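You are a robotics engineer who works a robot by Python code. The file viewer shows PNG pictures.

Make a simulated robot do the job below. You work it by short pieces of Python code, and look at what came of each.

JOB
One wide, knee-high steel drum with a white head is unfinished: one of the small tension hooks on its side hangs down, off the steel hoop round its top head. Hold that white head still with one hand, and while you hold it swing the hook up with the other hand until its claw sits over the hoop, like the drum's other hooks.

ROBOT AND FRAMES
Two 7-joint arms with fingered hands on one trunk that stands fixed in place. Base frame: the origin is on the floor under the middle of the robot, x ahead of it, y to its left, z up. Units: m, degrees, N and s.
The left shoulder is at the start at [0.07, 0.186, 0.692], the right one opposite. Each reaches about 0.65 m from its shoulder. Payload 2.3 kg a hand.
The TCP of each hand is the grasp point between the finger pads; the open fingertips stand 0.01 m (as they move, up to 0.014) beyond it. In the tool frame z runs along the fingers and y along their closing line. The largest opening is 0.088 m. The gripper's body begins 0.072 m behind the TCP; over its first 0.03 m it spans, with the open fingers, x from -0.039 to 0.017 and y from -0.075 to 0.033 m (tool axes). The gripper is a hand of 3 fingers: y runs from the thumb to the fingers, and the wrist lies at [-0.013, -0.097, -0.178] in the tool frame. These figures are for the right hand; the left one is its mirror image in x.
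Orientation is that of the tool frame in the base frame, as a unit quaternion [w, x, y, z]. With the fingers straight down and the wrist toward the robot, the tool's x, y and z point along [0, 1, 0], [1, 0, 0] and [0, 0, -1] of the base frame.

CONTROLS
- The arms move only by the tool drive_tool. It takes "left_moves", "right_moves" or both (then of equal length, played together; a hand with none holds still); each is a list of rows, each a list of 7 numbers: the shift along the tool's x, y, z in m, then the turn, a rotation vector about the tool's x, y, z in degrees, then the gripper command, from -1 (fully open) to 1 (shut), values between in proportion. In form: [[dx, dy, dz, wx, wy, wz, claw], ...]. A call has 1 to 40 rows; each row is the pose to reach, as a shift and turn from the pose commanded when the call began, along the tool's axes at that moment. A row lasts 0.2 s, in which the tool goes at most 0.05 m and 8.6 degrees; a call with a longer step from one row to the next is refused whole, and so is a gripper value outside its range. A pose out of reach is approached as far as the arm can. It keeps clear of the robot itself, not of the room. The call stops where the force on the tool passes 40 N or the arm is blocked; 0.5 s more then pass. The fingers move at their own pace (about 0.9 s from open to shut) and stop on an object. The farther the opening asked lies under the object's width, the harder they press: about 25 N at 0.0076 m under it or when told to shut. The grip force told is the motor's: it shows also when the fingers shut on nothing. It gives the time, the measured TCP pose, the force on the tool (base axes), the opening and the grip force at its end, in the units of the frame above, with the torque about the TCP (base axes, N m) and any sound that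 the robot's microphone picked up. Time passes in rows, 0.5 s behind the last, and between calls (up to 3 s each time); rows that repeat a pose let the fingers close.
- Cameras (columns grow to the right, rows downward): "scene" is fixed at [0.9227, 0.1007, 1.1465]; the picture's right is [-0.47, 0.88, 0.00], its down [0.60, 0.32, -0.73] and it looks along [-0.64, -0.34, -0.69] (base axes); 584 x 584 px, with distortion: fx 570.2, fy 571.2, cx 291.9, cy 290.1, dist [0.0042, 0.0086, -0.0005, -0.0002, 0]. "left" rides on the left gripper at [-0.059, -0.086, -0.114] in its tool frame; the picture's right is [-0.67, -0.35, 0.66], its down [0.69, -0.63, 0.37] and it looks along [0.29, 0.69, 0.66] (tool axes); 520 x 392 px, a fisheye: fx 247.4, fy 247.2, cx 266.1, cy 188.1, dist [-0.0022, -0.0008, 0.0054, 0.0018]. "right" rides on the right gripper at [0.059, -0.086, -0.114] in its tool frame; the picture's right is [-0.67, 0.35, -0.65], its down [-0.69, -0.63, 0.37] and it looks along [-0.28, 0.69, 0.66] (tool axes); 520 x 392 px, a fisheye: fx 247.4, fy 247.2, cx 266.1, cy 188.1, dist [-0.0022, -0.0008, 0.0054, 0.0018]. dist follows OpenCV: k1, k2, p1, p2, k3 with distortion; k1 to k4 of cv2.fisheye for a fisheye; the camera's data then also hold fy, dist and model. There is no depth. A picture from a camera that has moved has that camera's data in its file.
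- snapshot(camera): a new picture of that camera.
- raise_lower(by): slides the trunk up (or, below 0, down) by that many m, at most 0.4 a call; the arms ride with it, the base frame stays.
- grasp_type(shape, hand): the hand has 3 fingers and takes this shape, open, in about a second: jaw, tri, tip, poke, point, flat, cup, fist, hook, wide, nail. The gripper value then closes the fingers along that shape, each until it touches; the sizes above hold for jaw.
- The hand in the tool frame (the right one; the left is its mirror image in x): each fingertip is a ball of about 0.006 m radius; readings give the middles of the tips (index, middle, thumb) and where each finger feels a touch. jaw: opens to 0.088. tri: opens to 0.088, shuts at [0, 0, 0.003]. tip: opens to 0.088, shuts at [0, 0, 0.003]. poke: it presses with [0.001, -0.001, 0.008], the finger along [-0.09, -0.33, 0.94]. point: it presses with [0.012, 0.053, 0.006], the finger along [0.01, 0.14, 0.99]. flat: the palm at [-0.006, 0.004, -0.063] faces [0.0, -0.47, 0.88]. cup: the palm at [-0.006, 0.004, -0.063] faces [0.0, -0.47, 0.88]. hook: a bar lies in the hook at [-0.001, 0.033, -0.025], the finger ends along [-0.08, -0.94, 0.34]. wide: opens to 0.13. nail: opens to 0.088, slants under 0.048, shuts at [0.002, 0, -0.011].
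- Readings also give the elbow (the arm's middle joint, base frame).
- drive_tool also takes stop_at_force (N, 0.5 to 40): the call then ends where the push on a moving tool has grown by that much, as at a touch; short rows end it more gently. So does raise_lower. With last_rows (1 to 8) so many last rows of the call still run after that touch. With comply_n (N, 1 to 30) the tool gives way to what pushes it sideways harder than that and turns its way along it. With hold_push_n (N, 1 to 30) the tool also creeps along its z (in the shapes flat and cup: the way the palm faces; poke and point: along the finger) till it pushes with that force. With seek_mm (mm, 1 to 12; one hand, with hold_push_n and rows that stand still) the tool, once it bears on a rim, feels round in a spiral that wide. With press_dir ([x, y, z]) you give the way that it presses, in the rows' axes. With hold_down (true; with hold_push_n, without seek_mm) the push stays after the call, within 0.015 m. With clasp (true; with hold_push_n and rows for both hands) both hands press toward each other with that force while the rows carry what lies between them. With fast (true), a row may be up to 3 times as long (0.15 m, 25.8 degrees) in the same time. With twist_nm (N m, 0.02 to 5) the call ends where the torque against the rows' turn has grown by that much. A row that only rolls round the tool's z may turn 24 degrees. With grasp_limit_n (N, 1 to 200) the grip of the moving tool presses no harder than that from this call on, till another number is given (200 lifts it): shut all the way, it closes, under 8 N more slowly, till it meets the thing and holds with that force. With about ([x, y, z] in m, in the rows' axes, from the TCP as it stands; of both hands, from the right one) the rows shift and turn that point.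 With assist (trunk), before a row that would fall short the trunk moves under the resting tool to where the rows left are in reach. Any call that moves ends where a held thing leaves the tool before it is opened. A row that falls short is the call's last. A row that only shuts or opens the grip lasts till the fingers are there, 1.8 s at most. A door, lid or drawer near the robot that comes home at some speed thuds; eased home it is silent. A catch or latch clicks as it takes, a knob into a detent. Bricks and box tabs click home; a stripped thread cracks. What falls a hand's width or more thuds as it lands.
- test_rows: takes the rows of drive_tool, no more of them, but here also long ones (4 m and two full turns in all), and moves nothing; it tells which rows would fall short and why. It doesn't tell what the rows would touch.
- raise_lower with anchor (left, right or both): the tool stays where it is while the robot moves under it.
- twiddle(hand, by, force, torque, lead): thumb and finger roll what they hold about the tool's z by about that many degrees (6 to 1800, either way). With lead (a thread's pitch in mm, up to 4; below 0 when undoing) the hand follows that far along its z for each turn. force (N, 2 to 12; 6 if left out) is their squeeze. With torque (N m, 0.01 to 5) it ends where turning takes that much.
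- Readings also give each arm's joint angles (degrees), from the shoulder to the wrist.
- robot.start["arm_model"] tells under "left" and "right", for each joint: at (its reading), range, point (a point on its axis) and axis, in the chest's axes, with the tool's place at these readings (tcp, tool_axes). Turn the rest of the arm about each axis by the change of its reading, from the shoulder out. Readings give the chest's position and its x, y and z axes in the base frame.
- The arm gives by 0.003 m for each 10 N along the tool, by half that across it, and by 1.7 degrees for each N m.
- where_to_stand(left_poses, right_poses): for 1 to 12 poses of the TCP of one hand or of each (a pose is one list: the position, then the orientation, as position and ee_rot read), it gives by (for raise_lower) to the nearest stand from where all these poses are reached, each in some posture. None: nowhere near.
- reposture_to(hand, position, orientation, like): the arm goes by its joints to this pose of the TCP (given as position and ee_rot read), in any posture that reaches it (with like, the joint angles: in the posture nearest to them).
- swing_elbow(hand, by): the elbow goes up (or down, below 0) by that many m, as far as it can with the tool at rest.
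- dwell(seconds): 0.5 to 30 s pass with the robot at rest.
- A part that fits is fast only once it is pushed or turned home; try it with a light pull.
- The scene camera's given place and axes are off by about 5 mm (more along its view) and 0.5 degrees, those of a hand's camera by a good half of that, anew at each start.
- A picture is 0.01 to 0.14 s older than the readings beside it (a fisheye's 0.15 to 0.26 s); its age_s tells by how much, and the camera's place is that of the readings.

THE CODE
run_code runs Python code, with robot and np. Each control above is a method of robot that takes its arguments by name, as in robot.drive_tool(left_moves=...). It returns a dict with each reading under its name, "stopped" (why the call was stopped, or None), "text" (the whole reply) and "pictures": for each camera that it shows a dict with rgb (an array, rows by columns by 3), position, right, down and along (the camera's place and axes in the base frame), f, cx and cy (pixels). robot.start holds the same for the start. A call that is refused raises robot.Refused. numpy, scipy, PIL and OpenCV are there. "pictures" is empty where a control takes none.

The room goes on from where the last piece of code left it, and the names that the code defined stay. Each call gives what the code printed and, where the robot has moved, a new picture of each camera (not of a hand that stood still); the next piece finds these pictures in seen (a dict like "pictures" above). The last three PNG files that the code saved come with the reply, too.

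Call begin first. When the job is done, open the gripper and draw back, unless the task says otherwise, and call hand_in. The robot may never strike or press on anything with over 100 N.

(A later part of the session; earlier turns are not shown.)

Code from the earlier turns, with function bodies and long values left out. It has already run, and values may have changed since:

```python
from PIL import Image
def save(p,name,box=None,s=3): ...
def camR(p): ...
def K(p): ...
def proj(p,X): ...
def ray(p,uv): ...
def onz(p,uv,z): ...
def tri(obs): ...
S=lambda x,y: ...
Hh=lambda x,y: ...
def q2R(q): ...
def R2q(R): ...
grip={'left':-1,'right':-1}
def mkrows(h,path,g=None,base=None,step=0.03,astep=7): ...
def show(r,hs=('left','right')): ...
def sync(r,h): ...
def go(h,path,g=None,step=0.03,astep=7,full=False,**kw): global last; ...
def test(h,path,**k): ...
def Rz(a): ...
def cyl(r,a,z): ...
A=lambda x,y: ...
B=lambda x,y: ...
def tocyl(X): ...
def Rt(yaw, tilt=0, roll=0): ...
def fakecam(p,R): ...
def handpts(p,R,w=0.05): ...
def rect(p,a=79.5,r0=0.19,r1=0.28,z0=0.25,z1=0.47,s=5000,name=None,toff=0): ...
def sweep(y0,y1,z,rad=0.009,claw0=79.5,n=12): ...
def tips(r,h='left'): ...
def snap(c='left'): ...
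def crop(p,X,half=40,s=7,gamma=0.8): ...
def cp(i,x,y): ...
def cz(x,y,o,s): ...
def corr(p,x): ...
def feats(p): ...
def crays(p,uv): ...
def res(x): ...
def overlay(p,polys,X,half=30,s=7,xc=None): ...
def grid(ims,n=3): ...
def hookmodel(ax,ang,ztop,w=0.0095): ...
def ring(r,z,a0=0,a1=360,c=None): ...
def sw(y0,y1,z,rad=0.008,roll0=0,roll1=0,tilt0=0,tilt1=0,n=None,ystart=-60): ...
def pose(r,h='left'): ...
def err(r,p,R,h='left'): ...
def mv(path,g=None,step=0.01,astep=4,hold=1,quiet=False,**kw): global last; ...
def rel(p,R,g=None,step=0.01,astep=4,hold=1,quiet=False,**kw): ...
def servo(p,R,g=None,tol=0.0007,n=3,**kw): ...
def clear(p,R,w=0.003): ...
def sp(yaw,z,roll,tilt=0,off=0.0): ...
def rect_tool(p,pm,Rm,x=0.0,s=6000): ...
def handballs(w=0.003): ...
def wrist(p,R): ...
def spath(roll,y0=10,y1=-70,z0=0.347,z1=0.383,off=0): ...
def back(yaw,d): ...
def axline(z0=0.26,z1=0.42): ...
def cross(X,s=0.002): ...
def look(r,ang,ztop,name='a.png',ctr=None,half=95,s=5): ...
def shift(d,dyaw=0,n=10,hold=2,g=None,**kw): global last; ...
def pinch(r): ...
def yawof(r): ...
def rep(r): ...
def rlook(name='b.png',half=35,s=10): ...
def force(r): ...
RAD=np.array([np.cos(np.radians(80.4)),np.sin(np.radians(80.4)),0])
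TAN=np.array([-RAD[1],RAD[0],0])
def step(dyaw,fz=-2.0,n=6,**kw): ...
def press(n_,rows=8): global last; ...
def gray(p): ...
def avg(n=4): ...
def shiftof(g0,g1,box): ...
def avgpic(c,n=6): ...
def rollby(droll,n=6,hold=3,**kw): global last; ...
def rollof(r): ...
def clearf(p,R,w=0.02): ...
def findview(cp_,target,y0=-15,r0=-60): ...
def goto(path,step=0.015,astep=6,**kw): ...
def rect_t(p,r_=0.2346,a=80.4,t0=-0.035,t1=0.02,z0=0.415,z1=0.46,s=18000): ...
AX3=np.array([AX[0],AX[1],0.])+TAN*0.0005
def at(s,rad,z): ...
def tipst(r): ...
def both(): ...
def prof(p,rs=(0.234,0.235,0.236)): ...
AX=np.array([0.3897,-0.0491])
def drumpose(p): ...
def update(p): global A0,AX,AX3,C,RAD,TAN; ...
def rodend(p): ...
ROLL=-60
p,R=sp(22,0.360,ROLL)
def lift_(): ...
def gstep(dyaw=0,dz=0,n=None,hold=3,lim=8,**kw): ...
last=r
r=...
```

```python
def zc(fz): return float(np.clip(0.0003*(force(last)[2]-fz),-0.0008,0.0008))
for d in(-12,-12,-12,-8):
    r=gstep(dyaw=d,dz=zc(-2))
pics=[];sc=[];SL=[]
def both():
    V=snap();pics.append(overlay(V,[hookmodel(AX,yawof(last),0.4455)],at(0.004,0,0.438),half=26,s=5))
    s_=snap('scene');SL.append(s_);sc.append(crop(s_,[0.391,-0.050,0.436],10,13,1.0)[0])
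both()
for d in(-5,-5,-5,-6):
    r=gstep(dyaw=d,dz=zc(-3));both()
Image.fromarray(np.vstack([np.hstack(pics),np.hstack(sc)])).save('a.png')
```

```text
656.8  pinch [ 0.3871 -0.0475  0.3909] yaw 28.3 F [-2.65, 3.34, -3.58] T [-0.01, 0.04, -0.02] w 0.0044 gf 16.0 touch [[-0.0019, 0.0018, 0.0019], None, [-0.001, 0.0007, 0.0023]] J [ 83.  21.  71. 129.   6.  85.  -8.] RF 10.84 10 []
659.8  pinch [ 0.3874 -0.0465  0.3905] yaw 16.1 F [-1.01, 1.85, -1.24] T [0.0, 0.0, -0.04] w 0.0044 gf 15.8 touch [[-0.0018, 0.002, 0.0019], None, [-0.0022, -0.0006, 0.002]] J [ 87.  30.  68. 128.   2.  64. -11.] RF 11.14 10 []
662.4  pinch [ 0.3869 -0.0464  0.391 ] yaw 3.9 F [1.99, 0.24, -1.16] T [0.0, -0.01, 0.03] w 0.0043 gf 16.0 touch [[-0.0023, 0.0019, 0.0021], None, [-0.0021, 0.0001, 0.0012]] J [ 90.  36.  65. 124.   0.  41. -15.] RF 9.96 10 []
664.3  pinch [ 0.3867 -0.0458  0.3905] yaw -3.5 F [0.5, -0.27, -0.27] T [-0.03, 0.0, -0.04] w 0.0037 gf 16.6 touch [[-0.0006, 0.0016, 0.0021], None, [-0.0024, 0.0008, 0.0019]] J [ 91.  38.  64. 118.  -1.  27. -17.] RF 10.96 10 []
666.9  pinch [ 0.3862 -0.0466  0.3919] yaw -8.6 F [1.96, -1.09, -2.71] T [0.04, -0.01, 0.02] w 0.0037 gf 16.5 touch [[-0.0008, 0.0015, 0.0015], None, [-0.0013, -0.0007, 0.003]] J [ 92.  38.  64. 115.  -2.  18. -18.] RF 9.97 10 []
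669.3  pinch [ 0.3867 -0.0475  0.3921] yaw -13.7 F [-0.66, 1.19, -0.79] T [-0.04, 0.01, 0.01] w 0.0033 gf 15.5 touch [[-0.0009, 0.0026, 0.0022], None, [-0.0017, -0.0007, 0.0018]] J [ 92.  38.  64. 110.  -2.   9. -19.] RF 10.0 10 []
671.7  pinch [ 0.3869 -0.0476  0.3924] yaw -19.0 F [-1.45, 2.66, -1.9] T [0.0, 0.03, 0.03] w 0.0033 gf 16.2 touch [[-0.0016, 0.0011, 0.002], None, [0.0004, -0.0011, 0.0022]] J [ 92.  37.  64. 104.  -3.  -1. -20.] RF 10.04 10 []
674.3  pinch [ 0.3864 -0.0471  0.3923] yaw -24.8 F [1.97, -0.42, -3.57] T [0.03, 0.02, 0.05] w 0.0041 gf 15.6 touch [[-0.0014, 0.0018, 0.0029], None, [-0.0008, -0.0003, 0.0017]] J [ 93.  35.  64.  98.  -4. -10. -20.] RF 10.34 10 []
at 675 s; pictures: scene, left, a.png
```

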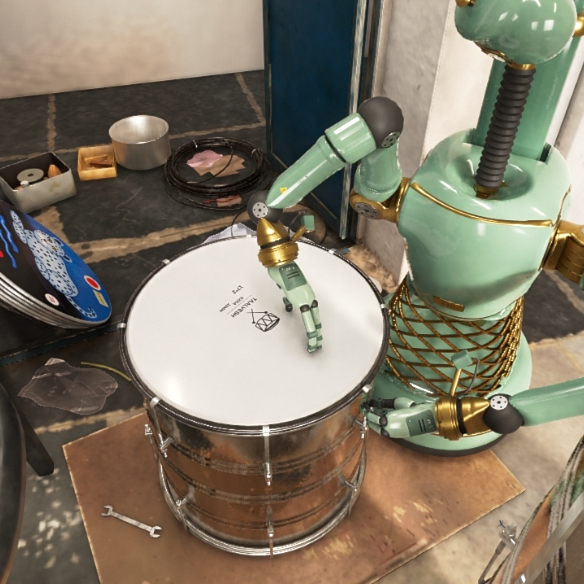

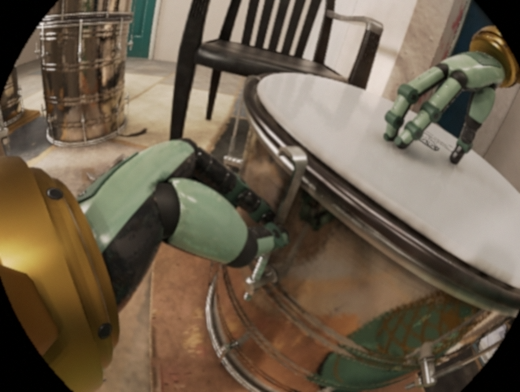

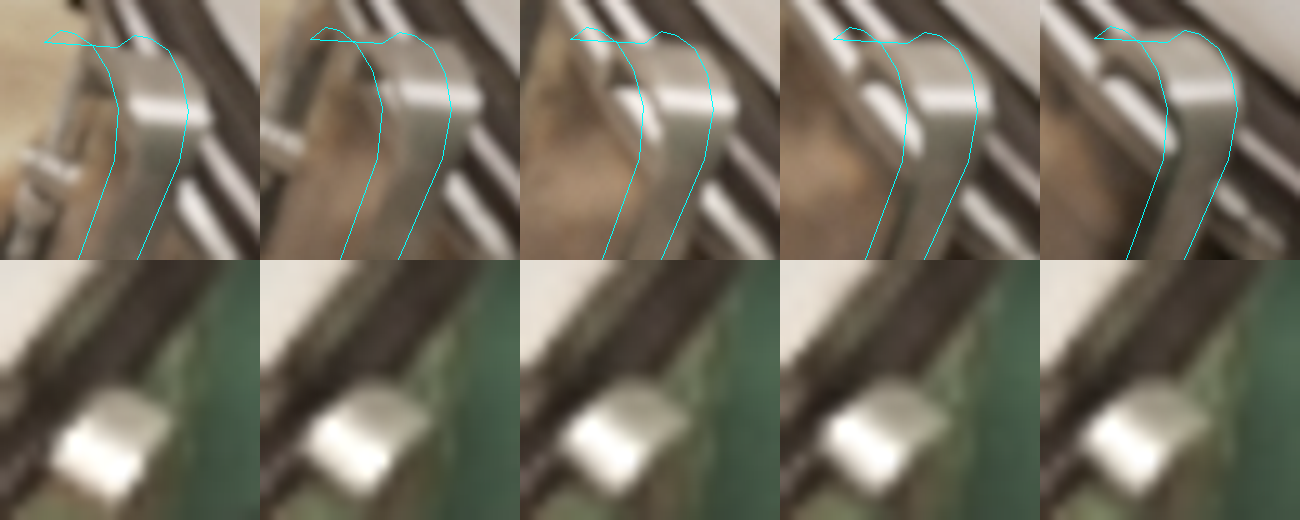

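```python
def blob(p):
    g=gray(p);u,v=proj(p,at(0.012,0,0.438))[0];u0,v0=int(u)-7,int(v)-7
    q=np.maximum(g[v0:v0+15,u0:u0+15]-200,0)
    yy,xx=np.mgrid[0:15,0:15];q=q*(xx+yy>9)
    return round(float(u0+(q*xx).sum()/q.sum()),2),round(float(v0+(q*yy).sum()/q.sum()),2)
print([blob(s_) for s_ in SL])
pics=[];sc=[];SL=[]
r=press(18,rows=6);r=press(26,rows=8);both();print(blob(SL[-1]))
r=gstep(dyaw=-5,dz=0.002,lim=10);both();print(blob(SL[-1]),lift_())
r=gstep(dyaw=-5,dz=0.0015,lim=10);both();print(blob(SL[-1]),lift_())
r=press(12,rows=8);both();print(blob(SL[-1]),lift_())
Image.fromarray(np.vstack([np.hstack(pics),np.hstack(sc)])).save('a.png')
```

```text
[(366.21, 389.72), (365.67, 389.06), (365.3, 388.83), (365.26, 388.82), (365.31, 388.82)]
680.5  pinch [ 0.3864 -0.047   0.3924] yaw -24.8 F [2.19, -0.48, -4.15] T [0.04, 0.0, 0.03] w 0.0041 gf 15.6 touch [[-0.002, 0.0016, 0.0035], None, [-0.0013, 0.0004, 0.0006]] J [ 93.  35.  64.  98.  -4. -10. -21.] RF 16.79 18 []
   right [0.3377, -0.1932, 0.4555] [0.004, 0.299, 0.954, 0.013] [-1.73, -0.56, 16.79] [None, [-0.0095, 0.0524, 0.0098], [0.0037, -0.051, 0.0068]] [-0.013, 0.0001, 0.5521]
684.2  pinch [ 0.3873 -0.0467  0.3913] yaw -24.7 F [2.36, -0.77, -3.67] T [0.04, 0.05, 0.01] w 0.0033 gf 15.6 touch [[-0.0014, 0.0015, 0.0019], None, [-0.0004, -0.0008, 0.0004]] J [ 93.  35.  64.  98.  -4. -11. -20.] RF 25.64 26 []
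   right [0.3378, -0.1932, 0.4553] [0.005, 0.3, 0.954, 0.013] [-0.42, -0.34, 25.64] [None, [-0.0077, 0.0529, 0.0099], [0.0042, -0.0512, 0.0064]] [-0.0134, 0.0002, 0.5521]
(365.38, 388.82)
686.5  pinch [ 0.3867 -0.0466  0.3943] yaw -29.9 F [2.25, -0.2, -6.05] T [-0.01, 0.0, 0.04] w 0.0034 gf 15.8 touch [[-0.0027, 0.0024, 0.0031], None, [-0.0001, -0.001, 0.0013]] J [ 92.  33.  65.  92.  -4. -19. -22.] RF 24.99 26 []
(365.33, 388.75) 32.0
689.4  pinch [ 0.3875 -0.0464  0.396 ] yaw -34.5 F [-2.51, -0.53, -6.62] T [0.02, 0.01, 0.04] w 0.0042 gf 15.7 touch [[-0.0019, 0.0028, 0.0028], None, [-0.0005, -0.0007, 0.0002]] J [ 91.  31.  66.  85.  -4. -28. -23.] RF 25.0 26 []
(365.28, 388.81) 32.2
694.4  pinch [ 0.389  -0.0476  0.3964] yaw -34.5 F [-1.87, 0.9, -5.76] T [-0.01, -0.05, 0.05] w 0.0037 gf 15.7 touch [[-0.0031, 0.0011, 0.003], None, [-0.0016, -0.0024, -0.0003]] J [ 92.  31.  66.  86.  -4. -28. -23.] RF 13.33 12 []
   right [0.338, -0.1932, 0.4558] [0.006, 0.3, 0.954, 0.017] [0.6, 0.93, 13.33] [None, [-0.0089, 0.0521, 0.0099], [0.0036, -0.051, 0.0067]] [-0.0123, -0.0001, 0.5523]
(365.25, 388.82) 32.1
at 696 s; pictures: scene, left, a.png
```

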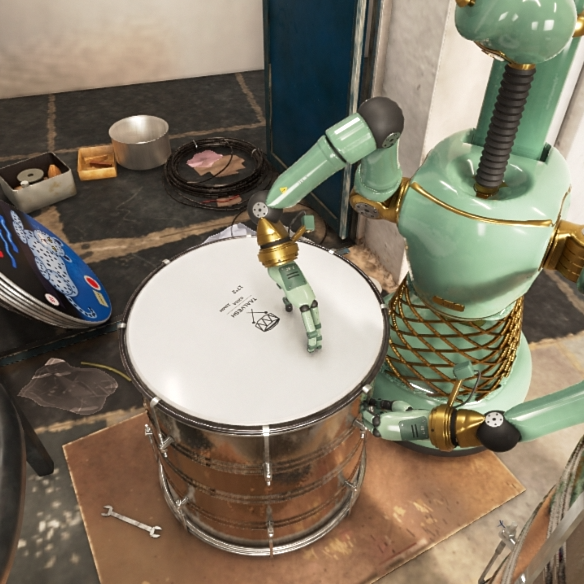

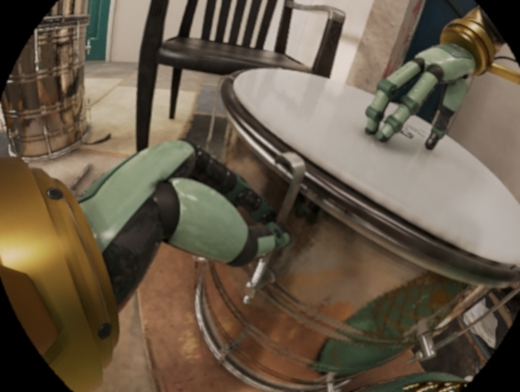

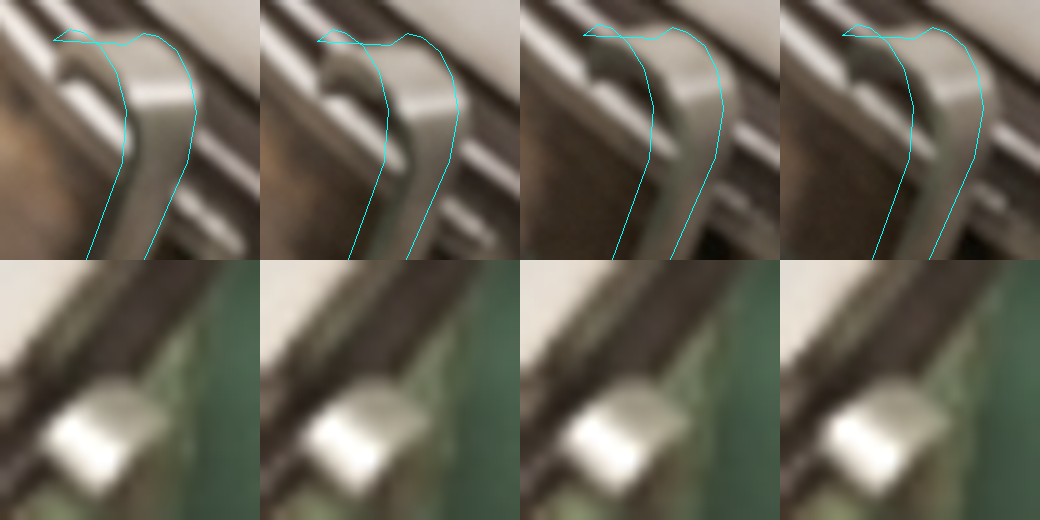

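```python
for i in range(7):
    r=gstep(dz=-0.001,hold=3,lim=10);s_=avgpic('scene',2);a,b=rodend(s_);print('    blob',blob(s_),'lift',round((a-b+0.0681)*1000,1),'Fz',force(r)[2])
    if force(r)[2]>4.5: break
```

```text
699.2  pinch [ 0.3888 -0.0478  0.3961] yaw -34.5 F [-2.3, 2.27, -3.66] T [0.03, -0.03, 0.03] w 0.0037 gf 16.4 touch [[-0.0032, 0.0018, 0.0025], None, [-0.0008, -0.0021, 0.0001]] J [ 91.  31.  66.  86.  -4. -28. -23.] RF 10.62 12 []
    blob (365.25, 388.94) lift 31.7 Fz -3.66
701.6  pinch [ 0.3839 -0.0515  0.3955] yaw -35.3 F [-8.27, -10.38, -0.17] T [-0.02, -0.06, -0.02] w 0.0036 gf 15.5 touch [[-0.0012, 0.0044, -0.0041], None, [-0.0035, -0.0002, -0.006]] J [ 91.  30.  66.  86.  -4. -28. -23.] RF 11.62 12 []
Traceback (most recent call last):
  File "code80", line 3, in <module>
    r=gstep(dz=-0.001,hold=3,lim=10);s_=avgpic('scene',2);a,b=rodend(s_);print('    blob',blob(s_),'lift',round((a-b+0.0681)*1000,1),'Fz',force(r)[2])
  File "code76", line 9, in gstep
    assert np.linalg.norm(force(r)[:2])<7.5,'side load'
           ^^^^^^^^^^^^^^^^^^^^^^^^^^^^^^^^
AssertionError: side load
at 702 s; pictures: scene, left
```

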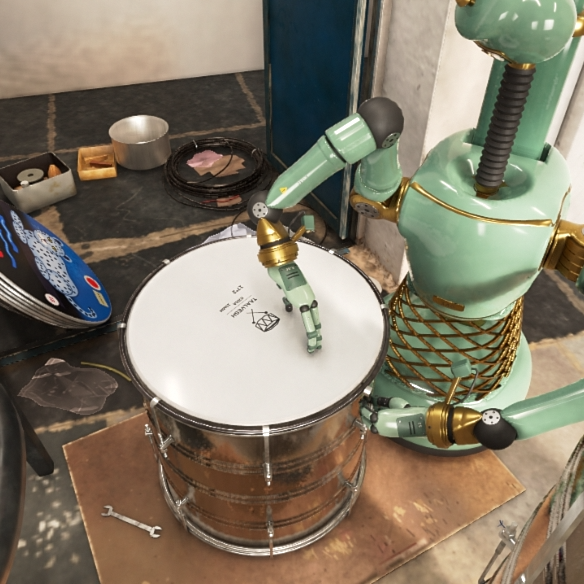

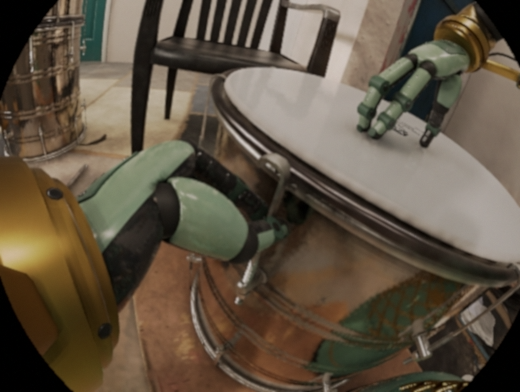

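```python
r=shift([0.001,0.001,0],n=2,hold=6,g=0.55)
r=shift(back(-35,0.035),n=12,hold=2,stop_at_force=5)
S13=avgpic('scene',3);update(S13);print(blob(S13),lift_())
Image.fromarray(crop(snap(),at(0.004,0,0.425),55,8)[0]).save('a.png')
```

```text
708.4  pinch [ 0.3873 -0.0445  0.3963] yaw -34.6 F [0.06, 0.0, 0.02] T [0.0, 0.0, 0.03] w 0.0206 gf 0.1 touch None J [ 92.  31.  66.  85.  -4. -29. -23.] RF 10.66 12 []
711.7  pinch [ 0.4086 -0.0157  0.3966] yaw -34.6 F [0.02, 0.03, -0.26] T [-0.02, 0.02, -0.02] w 0.0206 gf 0.0 touch None J [ 91.  32.  66.  77.  -4. -37. -25.] RF 10.65 12 []
drum shift [0.6626 1.7845] 0.49046677203647254 res 0.30676300455324196 AX [ 0.3886 -0.0469]
(365.9, 390.29) 29.0
at 714 s; pictures: scene, left, a.png
```

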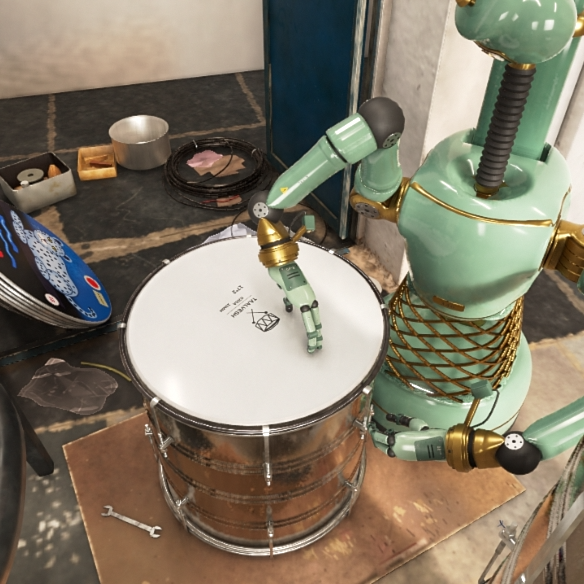

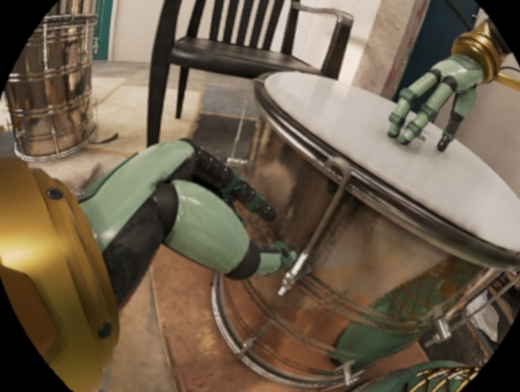

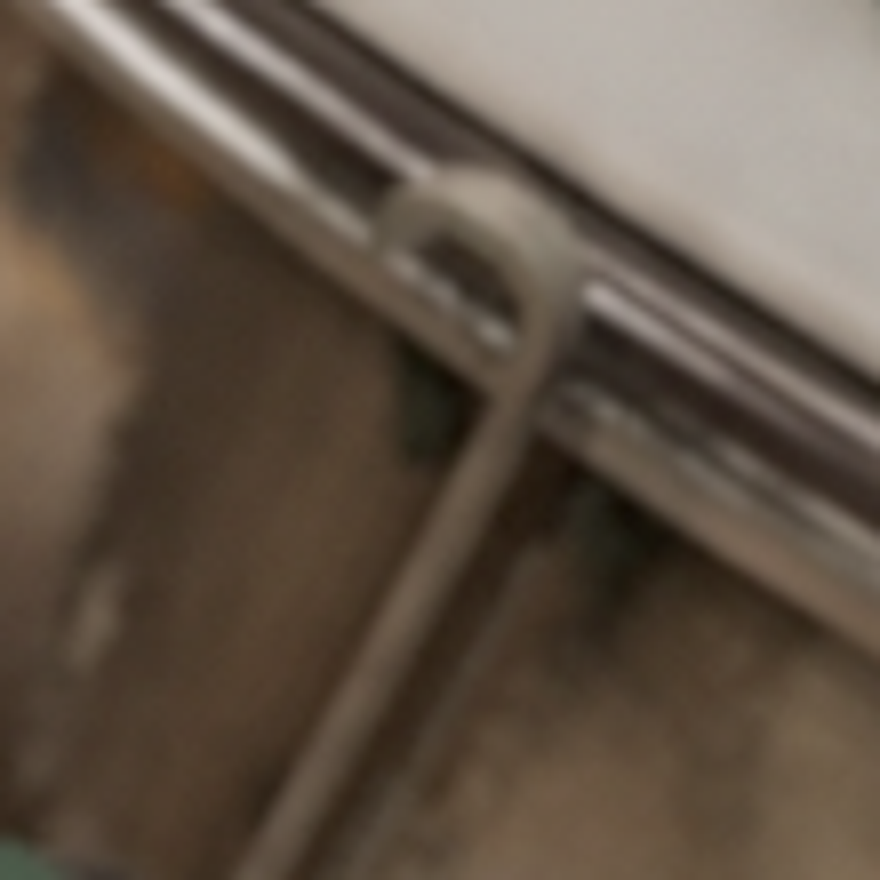

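```python
ROLL=-80
p,R=sp(5,0.3035,ROLL);print(clear(p,R,0.02),wrist(p,R))
sync(last,'left');test('left',[(np.array([0.40,0.01,0.36]),Rt(-15,0,-70)),(p+back(5,0.03),R),(p,R)],step=0.03)
r=goto([(np.array([0.40,0.01,0.36]),Rt(-15,0,-70)),(p+back(5,0.03),R)],minc=-0.01)
r=robot.dwell(seconds=0.6);last=r
V=snap();tp=tips(r)
Image.fromarray(overlay(V,[axline(0.28,0.36)]+cross(tp[0])+cross(tp[2])+cross(np.array([*AX,0.3035])),[0.39,-0.04,0.315],half=60,s=7)).save('a.png')
```

```text
[ 17.  27.  46.  50.  51.  10.  20.  48.  78. 100.  90.] [0.2762 0.1245 0.3221]
every row is in reach
left fingertips at the last pose, as now bent (base frame): [[0.404, -0.046, 0.302], [0.38, -0.004, 0.303], [0.371, -0.047, 0.302]]
path clearance 0.011
721.4 None [0.3851, -0.0129, 0.3016] err [-0.6  1.2 -2.4] [ 0.1 -0.1 -0.1] F [0.05, -0.04, 0.13] w 0.0203 gf 0.0 touch None J [ 15.  34. 127.  99.  -5.   0. -57.] RF 11.07 12
at 723 s; pictures: scene, left, a.png
```

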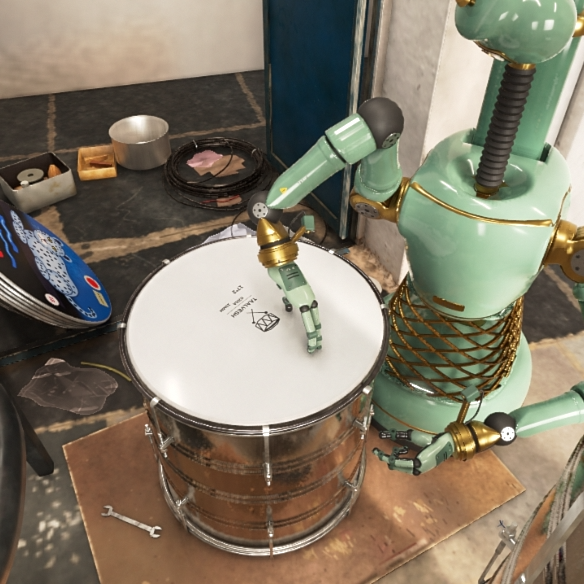

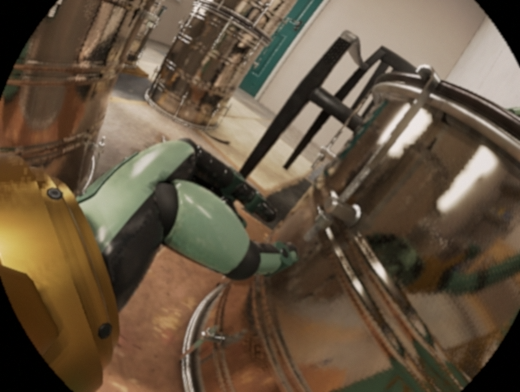

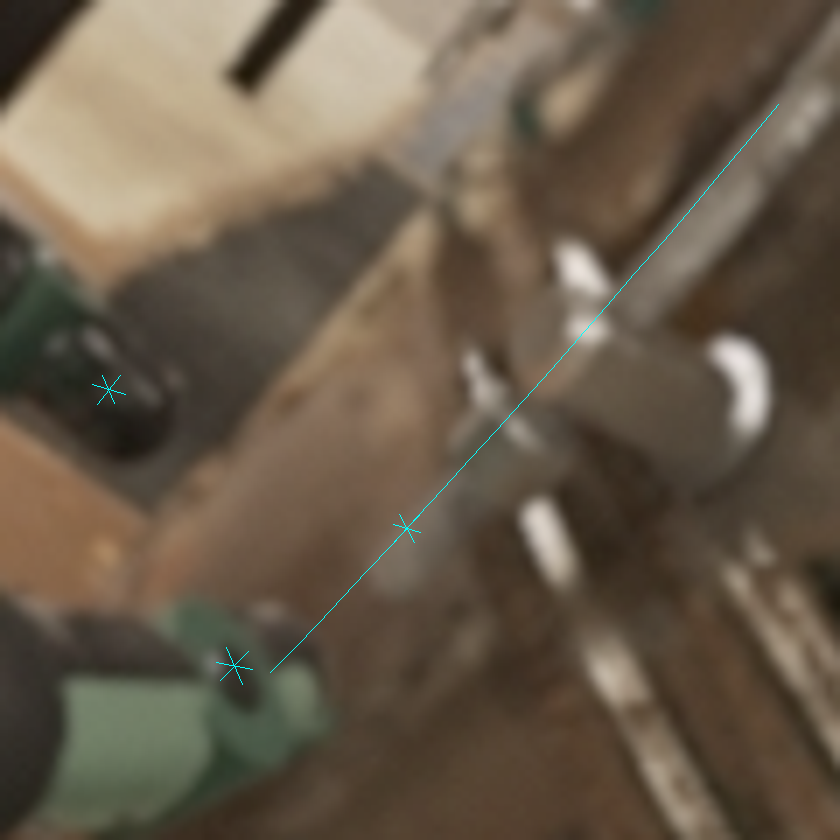

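```python
r=press(18,rows=6)
r=rel(p+[0,0,0.001],R,step=0.002,hold=3,stop_at_force=4)
off=np.array([*AX,0.3045])-pinch(r);print(off)
if np.linalg.norm(off)>0.001: r=shift(off,n=3,hold=3,stop_at_force=4)
r=robot.drive_tool(left_moves=[[0,0,0,0,0,0,g] for g in (0.65,0.72,0.8,0.88,1,1,1,1)],grasp_limit_n=20);last=r;grip['left']=1;rep(r)
print(blob(snap('scene')))
for i in range(12):
    r=gstep(dz=0.0015,hold=2,lim=12);print('    blob',blob(snap('scene')),r['left_fingertips'][0],r['left_fingertips'][2])
    if force(r)[2]<-15 or r['stopped']: break
Image.fromarray(crop(snap(),np.array([*AX,0.315]),45,9)[0]).save('a.png')
```

```text
728.0  pinch [ 0.3851 -0.0156  0.3009] yaw 4.9 F [0.06, 0.31, -0.05] T [0.02, 0.02, 0.0] w 0.0203 gf 0.0 touch None J [ 15.  34. 127.  99.  -5.   0. -57.] RF 17.83 18 []
   right [0.3379, -0.193, 0.4558] [0.004, 0.299, 0.954, 0.014] [-0.14, 0.28, 17.83] [None, [-0.008, 0.0522, 0.0096], [0.0043, -0.0507, 0.0079]] [-0.0138, 0.0001, 0.5526]
733.0 None [0.3877, -0.0447, 0.3073] err [-0.6 -0.8  2.3] [ 0.1 -0.1 -0.1] F [0.11, -0.2, 0.16] w 0.0203 gf 0.1 touch None J [ 17.  29. 125.  98.  -7.   5. -58.] RF 18.38 18
[ 0.0007  0.0003 -0.0024]
734.5  pinch [ 0.3885 -0.0492  0.3038] yaw 4.9 F [0.0, -0.09, -0.13] T [0.0, 0.02, 0.0] w 0.0203 gf 0.0 touch None J [ 17.  28. 126.  97.  -7.   5. -58.] RF 18.36 18 []
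737.4  pinch [ 0.3885 -0.0518  0.3036] yaw 4.5 F [-0.29, -2.0, -0.16] T [0.01, 0.03, 0.02] w 0.0071 gf 20.1 touch [[-0.0012, 0.0027, -0.0014], None, [-0.0004, -0.0018, -0.002]] J [ 17.  28. 125.  97.  -7.   5. -58.] RF 18.25 18 []
(366.02, 390.07)
739.0  pinch [ 0.3881 -0.052   0.3063] yaw 4.5 F [0.99, -14.74, -1.58] T [0.04, 0.01, -0.03] w 0.0068 gf 20.0 touch [[-0.0014, 0.0026, -0.0007], None, [-0.0009, -0.0017, -0.002]] J [ 17.  28. 125.  97.  -7.   5. -58.] RF 19.39 18 []
Traceback (most recent call last):
  File "code83", line 9, in <module>
    r=gstep(dz=0.0015,hold=2,lim=12);print('    blob',blob(snap('scene')),r['left_fingertips'][0],r['left_fingertips'][2])
  File "code76", line 9, in gstep
    assert np.linalg.norm(force(r)[:2])<7.5,'side load'
           ^^^^^^^^^^^^^^^^^^^^^^^^^^^^^^^^
AssertionError: side load
at 739 s; pictures: scene, left
```

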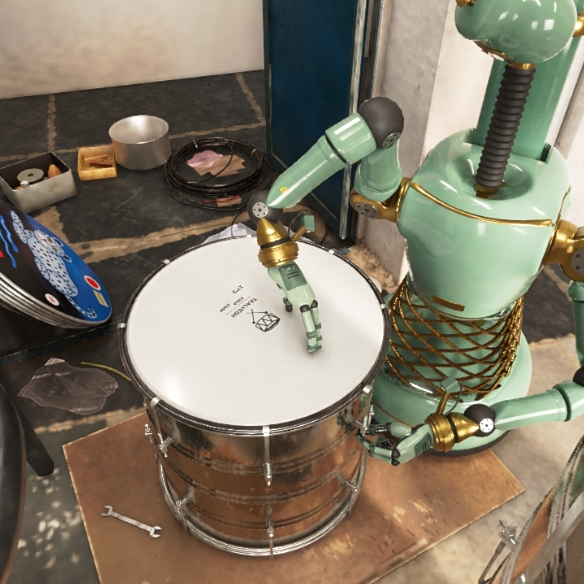

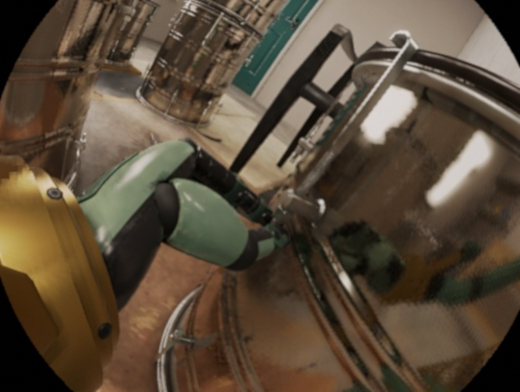

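```python
r=shift([0,-0.0025,0],n=2,hold=3)
def fstep(dyaw=0,dz=0,n=None,hold=3,lim=8,**kw):
    F_=force(last);d=np.clip(0.0002*F_[:2],-0.001,0.001)
    r=shift([d[0],d[1],dz],dyaw=dyaw,n=n or max(2,int(np.ceil(max(abs(dyaw)/1.7,abs(dz)/0.001)))),hold=hold,stop_at_force=lim,**kw)
    assert np.linalg.norm(force(r)[:2])<9,'side load'
    return r
r=fstep()
for i in range(12):
    r=fstep(dz=0.0015,hold=2,lim=12);print('    blob',blob(snap('scene')),r['left_fingertips'][0],r['left_fingertips'][2])
    if force(r)[2]<-15 or r['stopped']: break
Image.fromarray(crop(snap(),np.array([*AX,0.315]),45,9)[0]).save('a.png')
```

```text
742.5  pinch [ 0.388  -0.0522  0.3063] yaw 4.5 F [0.91, -13.08, -2.22] T [0.01, 0.04, -0.01] w 0.0064 gf 19.6 touch [[-0.0012, 0.0025, -0.0013], None, [-0.0014, -0.0028, -0.002]] J [ 17.  28. 125.  97.  -7.   5. -58.] RF 19.17 18 []
743.9  pinch [ 0.3876 -0.0523  0.3058] yaw 4.5 F [-0.03, -10.98, -0.19] T [0.05, 0.05, 0.03] w 0.006 gf 20.3 touch [[-0.0023, 0.0017, -0.003], None, [0.0002, -0.0021, -0.0031]] J [ 17.  27. 125.  97.  -7.   5. -58.] RF 18.76 18 []
Traceback (most recent call last):
  File "code84", line 8, in <module>
    r=fstep()
  File "code84", line 6, in fstep
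    assert np.linalg.norm(force(r)[:2])<9,'side load'
           ^^^^^^^^^^^^^^^^^^^^^^^^^^^^^^
AssertionError: side load
at 744 s; pictures: scene
```

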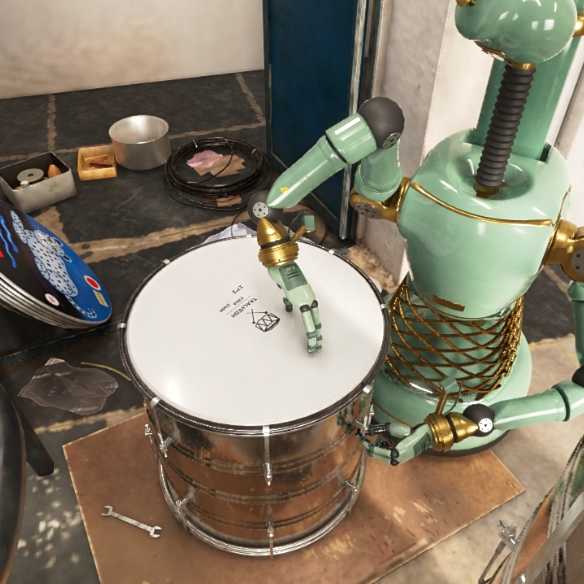

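```python
r=shift([0,0.002,0],n=2,hold=6,g=0.55);print(blob(snap('scene')))
r=rel(sp(5,0.281,ROLL)[0],R,step=0.003,hold=3,stop_at_force=5)
r=shift([0,0,0],n=1,hold=6,g=0.93);print(r['left_fingertips'],pinch(r),AX)
S13=avgpic('scene',2);update(S13);print(blob(S13))
V=snap();tp=tips(r)
Image.fromarray(overlay(V,[axline(0.27,0.36)]+cross(tp[0])+cross(tp[2]),[0.39,-0.045,0.30],half=55,s=7)).save('a.png')
```

```text
748.0  pinch [ 0.3893 -0.0464  0.3055] yaw 4.8 F [-0.04, -0.23, -0.05] T [0.0, 0.03, 0.01] w 0.0194 gf 0.0 touch None J [ 17.  28. 125.  98.  -7.   5. -57.] RF 18.47 18 []
(365.98, 390.29)
751.2 None [0.3892, -0.0429, 0.2811] err [ 0.9  1.  -0.4] [-0.4  0.1  0.3] F [-0.03, 0.23, -0.34] w 0.0194 gf 0.1 touch None J [ 14.  25. 128.  91.  -9.  -1. -59.] RF 18.51 18
753.4  pinch [ 0.3894 -0.0454  0.2807] yaw 5.3 F [-0.16, 0.04, 0.05] T [0.01, 0.04, -0.03] w 0.0038 gf 0.0 touch None J [ 14.  25. 128.  91.  -9.  -1. -59.] RF 18.85 18 []
[[-0.0013, 0.0067, 0.0029], [0.0075, -0.0032, -0.0407], [0.0002, -0.0082, 0.0023]] [ 0.3894 -0.0454  0.2807] [ 0.3886 -0.0469]
drum shift [0.6659 1.9137] 0.5067970678082855 res 0.2522460775610752 AX [ 0.3885 -0.0467]
(366.01, 390.31)
at 755 s; pictures: scene, left, a.png
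```

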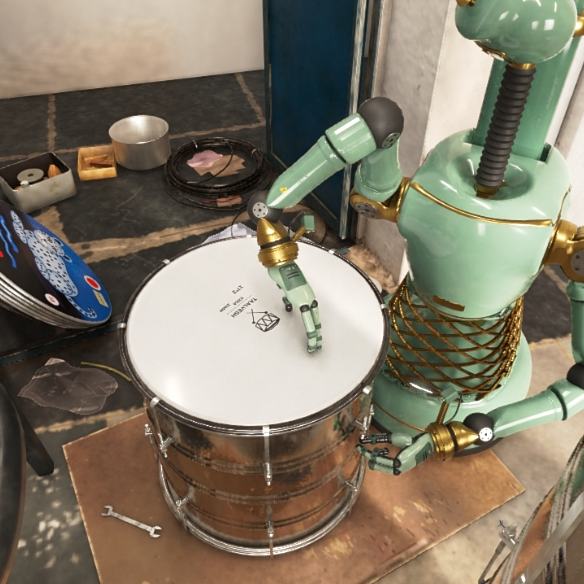

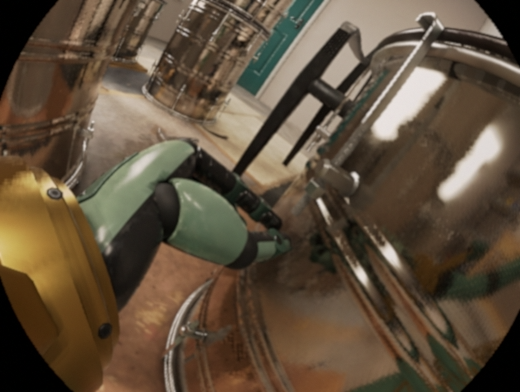

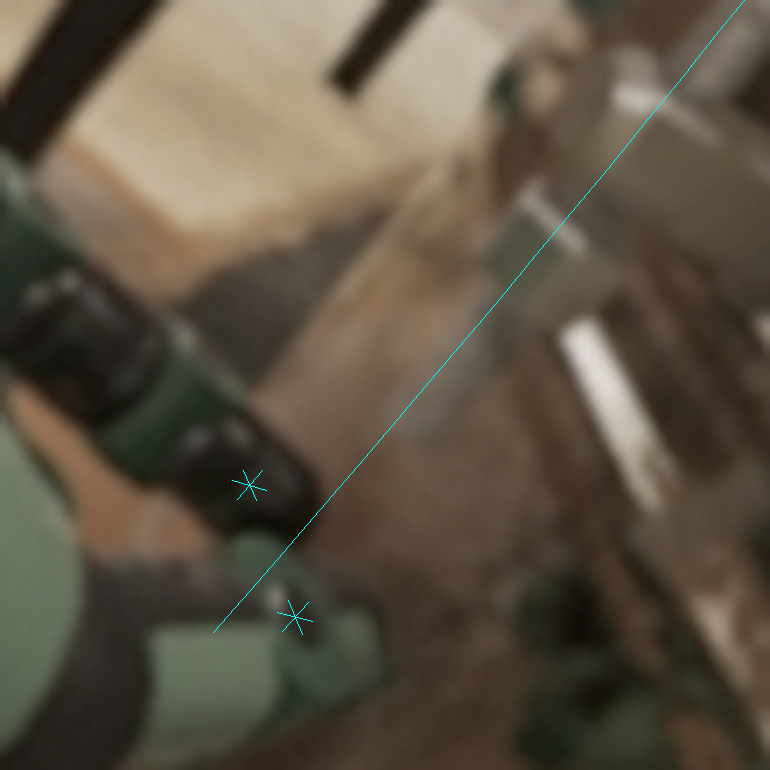

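```python
r=shift([0,0,0],n=1,hold=4,g=1,grasp_limit_n=12)
d=np.array([AX[0],AX[1]-0.0003,0.286])-tips(r)[0];print(d)
r=shift(d,n=5,hold=3,stop_at_force=4);print(tips(r)[0])
for i in range(14):
    r=shift([0,0,0.0016],n=2,hold=2,stop_at_force=12);print('    blob',blob(snap('scene')),tips(r)[0])
    if force(r)[2]<-15 or r['stopped'] or np.linalg.norm(force(r)[:2])>7: break
Image.fromarray(crop(snap(),np.array([*AX,0.31]),45,9)[0]).save('a.png')
```

```text
758.3  pinch [ 0.3895 -0.0453  0.2805] yaw 5.3 F [-0.01, -0.02, 0.01] T [0.0, 0.0, -0.04] w 0.0 gf 12.3 touch None J [ 14.  25. 128.  91.  -9.  -1. -59.] RF 18.98 18 []
[-0.003  -0.0004  0.0042]
760.7  pinch [ 0.3873 -0.046   0.2851] yaw 5.3 F [-0.07, 0.16, -0.23] T [0.0, 0.0, 0.01] w 0.0 gf 12.2 touch None J [ 14.  26. 128.  92.  -9.   0. -59.] RF 19.35 18 []
[ 0.3889 -0.0463  0.2868]
761.9  pinch [ 0.3867 -0.0453  0.2874] yaw 5.3 F [-0.16, 0.74, 0.12] T [0.02, 0.04, 0.02] w 0.0 gf 12.0 touch None J [ 14.  26. 128.  93.  -9.   1. -58.] RF 17.66 18 []
    blob (366.02, 390.3) [ 0.3883 -0.0456  0.2891]
763.8  pinch [ 0.3861 -0.046   0.2871] yaw 5.3 F [0.0, -0.05, -0.02] T [0.0, 0.02, 0.03] w 0.0 gf 11.6 touch None J [ 14.  26. 128.  93.  -9.   1. -58.] RF 19.83 18 []
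    blob (366.02, 390.36) [ 0.3882 -0.0473  0.2898]
765.8  pinch [ 0.3852 -0.0455  0.2901] yaw 5.3 F [0.19, -0.33, -0.09] T [-0.01, -0.04, -0.01] w 0.0 gf 12.4 touch None J [ 14.  26. 128.  94.  -9.   1. -58.] RF 18.12 18 []
    blob (366.05, 390.35) [ 0.3843 -0.0457  0.2932]
767.3  pinch [ 0.3858 -0.0462  0.291 ] yaw 5.3 F [0.06, 0.24, -0.24] T [0.0, -0.03, 0.02] w 0.0 gf 12.4 touch None J [ 14.  27. 127.  95.  -9.   2. -58.] RF 17.51 18 []
    blob (366.04, 390.34) [ 0.385  -0.0463  0.2929]
768.9  pinch [ 0.3866 -0.0469  0.2936] yaw 5.3 F [0.29, 0.2, -0.33] T [0.02, 0.04, -0.03] w 0.0 gf 12.1 touch None J [ 14.  27. 127.  95.  -9.   2. -58.] RF 18.03 18 []
    blob (366.08, 389.57) [ 0.3866 -0.0462  0.2955]
770.5  pinch [ 0.387  -0.0455  0.2925] yaw 5.3 F [-0.2, 0.15, -1.49] T [-0.01, 0.01, 0.0] w 0.0 gf 11.9 touch None J [ 14.  27. 127.  96.  -9.   3. -58.] RF 17.79 18 []
    blob (366.07, 389.57) [ 0.3872 -0.0457  0.2948]
772.3  pinch [ 0.3854 -0.0455  0.2956] yaw 5.3 F [-0.77, 0.82, -5.03] T [-0.03, 0.02, 0.01] w 0.0 gf 12.5 touch [[-0.0021, -0.0006, 0.0029], None, None] J [ 14.  27. 127.  96.  -9.   3. -58.] RF 17.64 18 []
    blob (366.06, 389.56) [ 0.3856 -0.0457  0.2979]
773.9  pinch [ 0.3859 -0.0478  0.2976] yaw 5.3 F [-2.38, 2.74, -10.31] T [0.04, -0.01, 0.0] w 0.0 gf 11.6 touch [[-0.0031, -0.0001, 0.0012], None, None] J [ 15.  27. 127.  96.  -9.   3. -58.] RF 18.04 18 []
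    blob (366.07, 389.56) [ 0.3857 -0.0477  0.2987]
775.5  pinch [ 0.3845 -0.0457  0.2952] yaw 5.3 F [-4.39, 3.34, -11.22] T [0.0, 0.0, 0.0] w 0.0 gf 12.0 touch [[-0.0023, -0.0001, 0.0016], None, None] J [ 14.  28. 127.  97.  -8.   4. -58.] RF 18.15 18 []
    blob (366.05, 389.6) [ 0.3825 -0.0454  0.2973]
777.2  pinch [ 0.3842 -0.0456  0.2954] yaw 5.5 F [-4.5, 4.25, -14.47] T [0.01, 0.01, 0.01] w 0.0 gf 11.9 touch [[-0.0031, 0.001, 0.0023], None, None] J [ 14.  28. 127.  97.  -8.   4. -58.] RF 17.51 18 []
    blob (366.04, 389.61) [ 0.3831 -0.0453  0.2969]
778.8  pinch [ 0.3845 -0.0456  0.2954] yaw 5.4 F [-5.69, 4.03, -17.54] T [0.02, 0.04, -0.01] w 0.0 gf 11.8 touch [[-0.0041, 0.0011, 0.0027], None, None] J [ 15.  28. 127.  97.  -8.   4. -58.] RF 17.87 18 []
    blob (366.0, 389.66) [ 0.3824 -0.0453  0.2972]
at 780 s; pictures: scene, left, a.png
```

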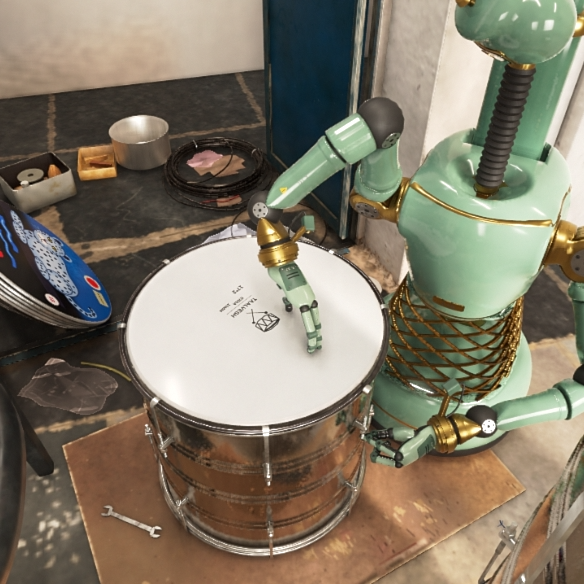

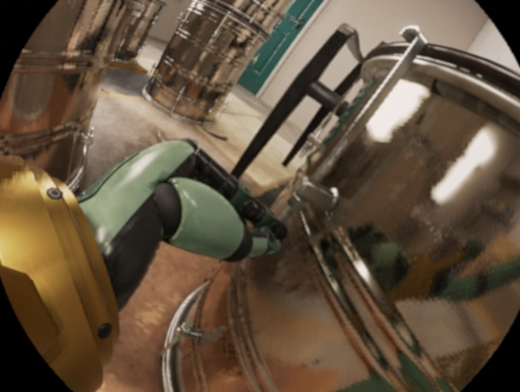

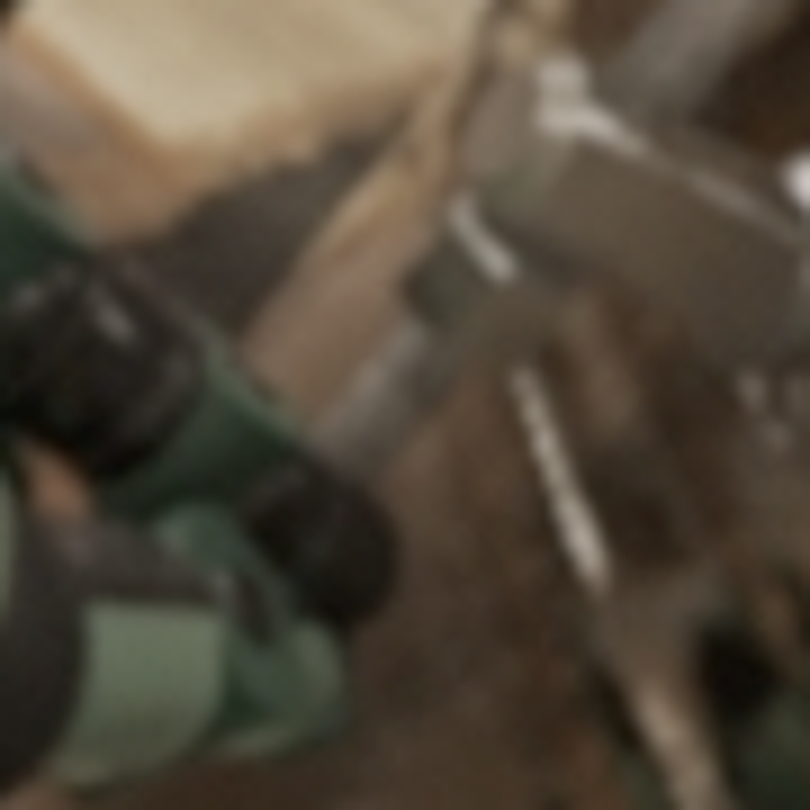

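```python
r=shift([0.002,-0.001,-0.009],n=6,hold=2)
r=shift([0,0,-0.008],n=3,hold=2)
print(blob(snap('scene')))
r=shift(back(5,0.06),n=8,hold=1,g=0.6)
r=robot.grasp_type(shape='poke',hand='left');last=r;grip['left']=-1
print(r['left_fingertips'],r['left_width'])
Rp=Rt(10,0,-80)
tgt=at(0.010,0.06,0.444)
sync(last,'left');test('left',[(tgt+[0,0.02,-0.06],Rp),(tgt,Rp),(at(0.01,0.0,0.444),Rp)])
r=goto([(tgt+[0,0.02,-0.06],Rp),(tgt,Rp)],minc=-0.01)
print(r['left_fingertips']);print(blob(snap('scene')))
```

```text
783.7  pinch [ 0.3864 -0.0478  0.2939] yaw 5.1 F [-3.27, 2.59, -3.39] T [0.02, -0.01, 0.02] w 0.0 gf 11.8 touch [[-0.0018, -0.0008, 0.0009], None, None] J [ 15.  27. 127.  95.  -9.   2. -58.] RF 19.19 18 []
785.2  pinch [ 0.3889 -0.0485  0.2874] yaw 5.2 F [0.22, 0.06, 0.09] T [0.02, 0.01, 0.0] w 0.0 gf 12.0 touch None J [ 14.  26. 127.  92. -10.   1. -58.] RF 16.53 18 []
(365.85, 390.46)
787.8  pinch [0.3827 0.0114 0.2883] yaw 5.3 F [-0.7, -0.1, -0.2] T [0.0, 0.01, -0.01] w 0.0179 gf 0.0 touch None J [ 11.  38. 131.  97.  -7.  -6. -55.] RF 19.7 18 []
[[-0.0024, 0.005, 0.0041], [0.0075, -0.0029, -0.0375], [-0.0103, 0.0003, -0.0326]] 0.0002
every row is in reach
left fingertips at the last pose, as now bent (base frame): [[0.402, -0.05, 0.443], [0.389, -0.009, 0.442], [0.393, -0.015, 0.454]]
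path clearance 0.037
798.0 None [0.4089, 0.011, 0.4413] err [ 1.   0.1 -2.7] [-0.1  0.2 -0.1] F [-0.05, -0.05, 0.04] w 0.0002 gf 0.0 touch None J [ 36.  49. 126. 125.  13.  28. -50.] RF 18.6 18
[[-0.002, 0.0003, 0.0037], [0.0073, -0.0032, -0.039], [-0.0058, -0.003, -0.0344]]
(365.87, 390.44)
at 799 s; pictures: scene, left
```

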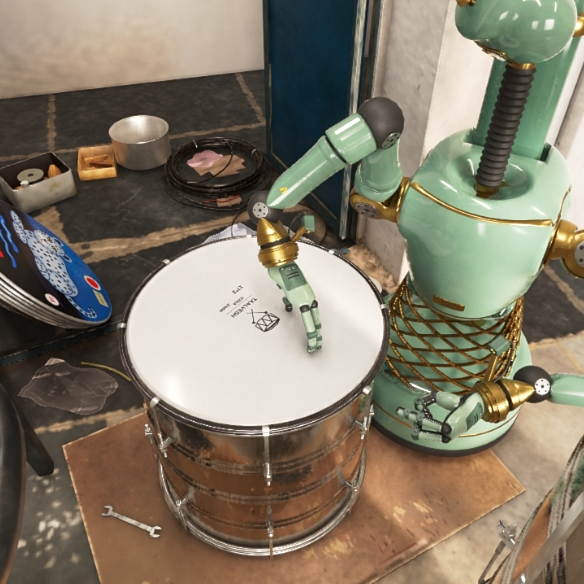

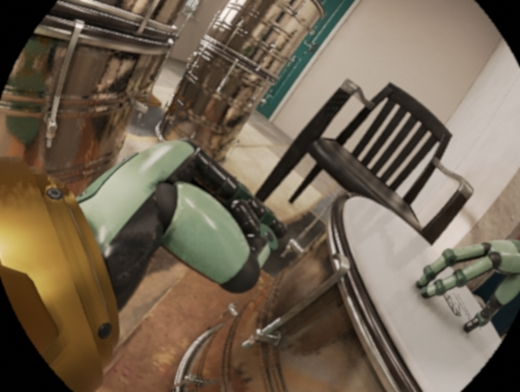

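```python
r=press(26,rows=8)
def ball(r): return tips(r)[0]
def loc(X): return np.round([(X-AX3)@-TAN,(X-AX3)@RAD,X[2]],4)
d=at(0.0105,0.019,0.4425)-ball(r)
r=shift(d,n=12,hold=3,stop_at_force=4);print(loc(ball(r)))
d=at(0.0105,0.018,0.4425)-ball(r)
if np.linalg.norm(d)>0.0012: r=shift(d,n=3,hold=3,stop_at_force=4);print(loc(ball(r)))
V=snap();Image.fromarray(overlay(V,[hookmodel(AX,-6,0.444)]+cross(ball(r)),at(0.008,0.008,0.441),half=40,s=10)).save('a.png')
Image.fromarray(crop(snap('right'),at(0.008,0.008,0.443),25,14,1.0)[0]).save('b.png')
```

```text
804.1  pinch [0.4093 0.009  0.4413] yaw 9.9 F [-0.09, 0.03, 0.0] T [0.0, -0.05, 0.04] w 0.0002 gf 0.1 touch None J [ 36.  49. 126. 125.  13.  27. -50.] RF 24.67 26 []
   right [0.338, -0.1931, 0.4553] [0.005, 0.299, 0.954, 0.014] [0.57, 0.43, 24.67] [None, [-0.0082, 0.0529, 0.01], [0.005, -0.0513, 0.0061]] [-0.015, 0.0003, 0.5522]
807.5  pinch [ 0.4019 -0.0262  0.4406] yaw 9.9 F [-0.27, -0.19, -0.03] T [-0.02, 0.02, 0.01] w 0.0002 gf 0.1 touch None J [ 36.  40. 124. 125.   7.  35. -50.] RF 24.57 26 []
[0.0108 0.021  0.4423]
809.1  pinch [ 0.4026 -0.0297  0.4406] yaw 9.8 F [-0.12, -0.13, -0.13] T [0.03, 0.0, 0.0] w 0.0002 gf 0.1 touch None J [ 35.  39. 125. 125.   8.  36. -52.] RF 24.49 26 []
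[0.012  0.0177 0.4423]
at 810 s; pictures: scene, left, a.png, b.png
```

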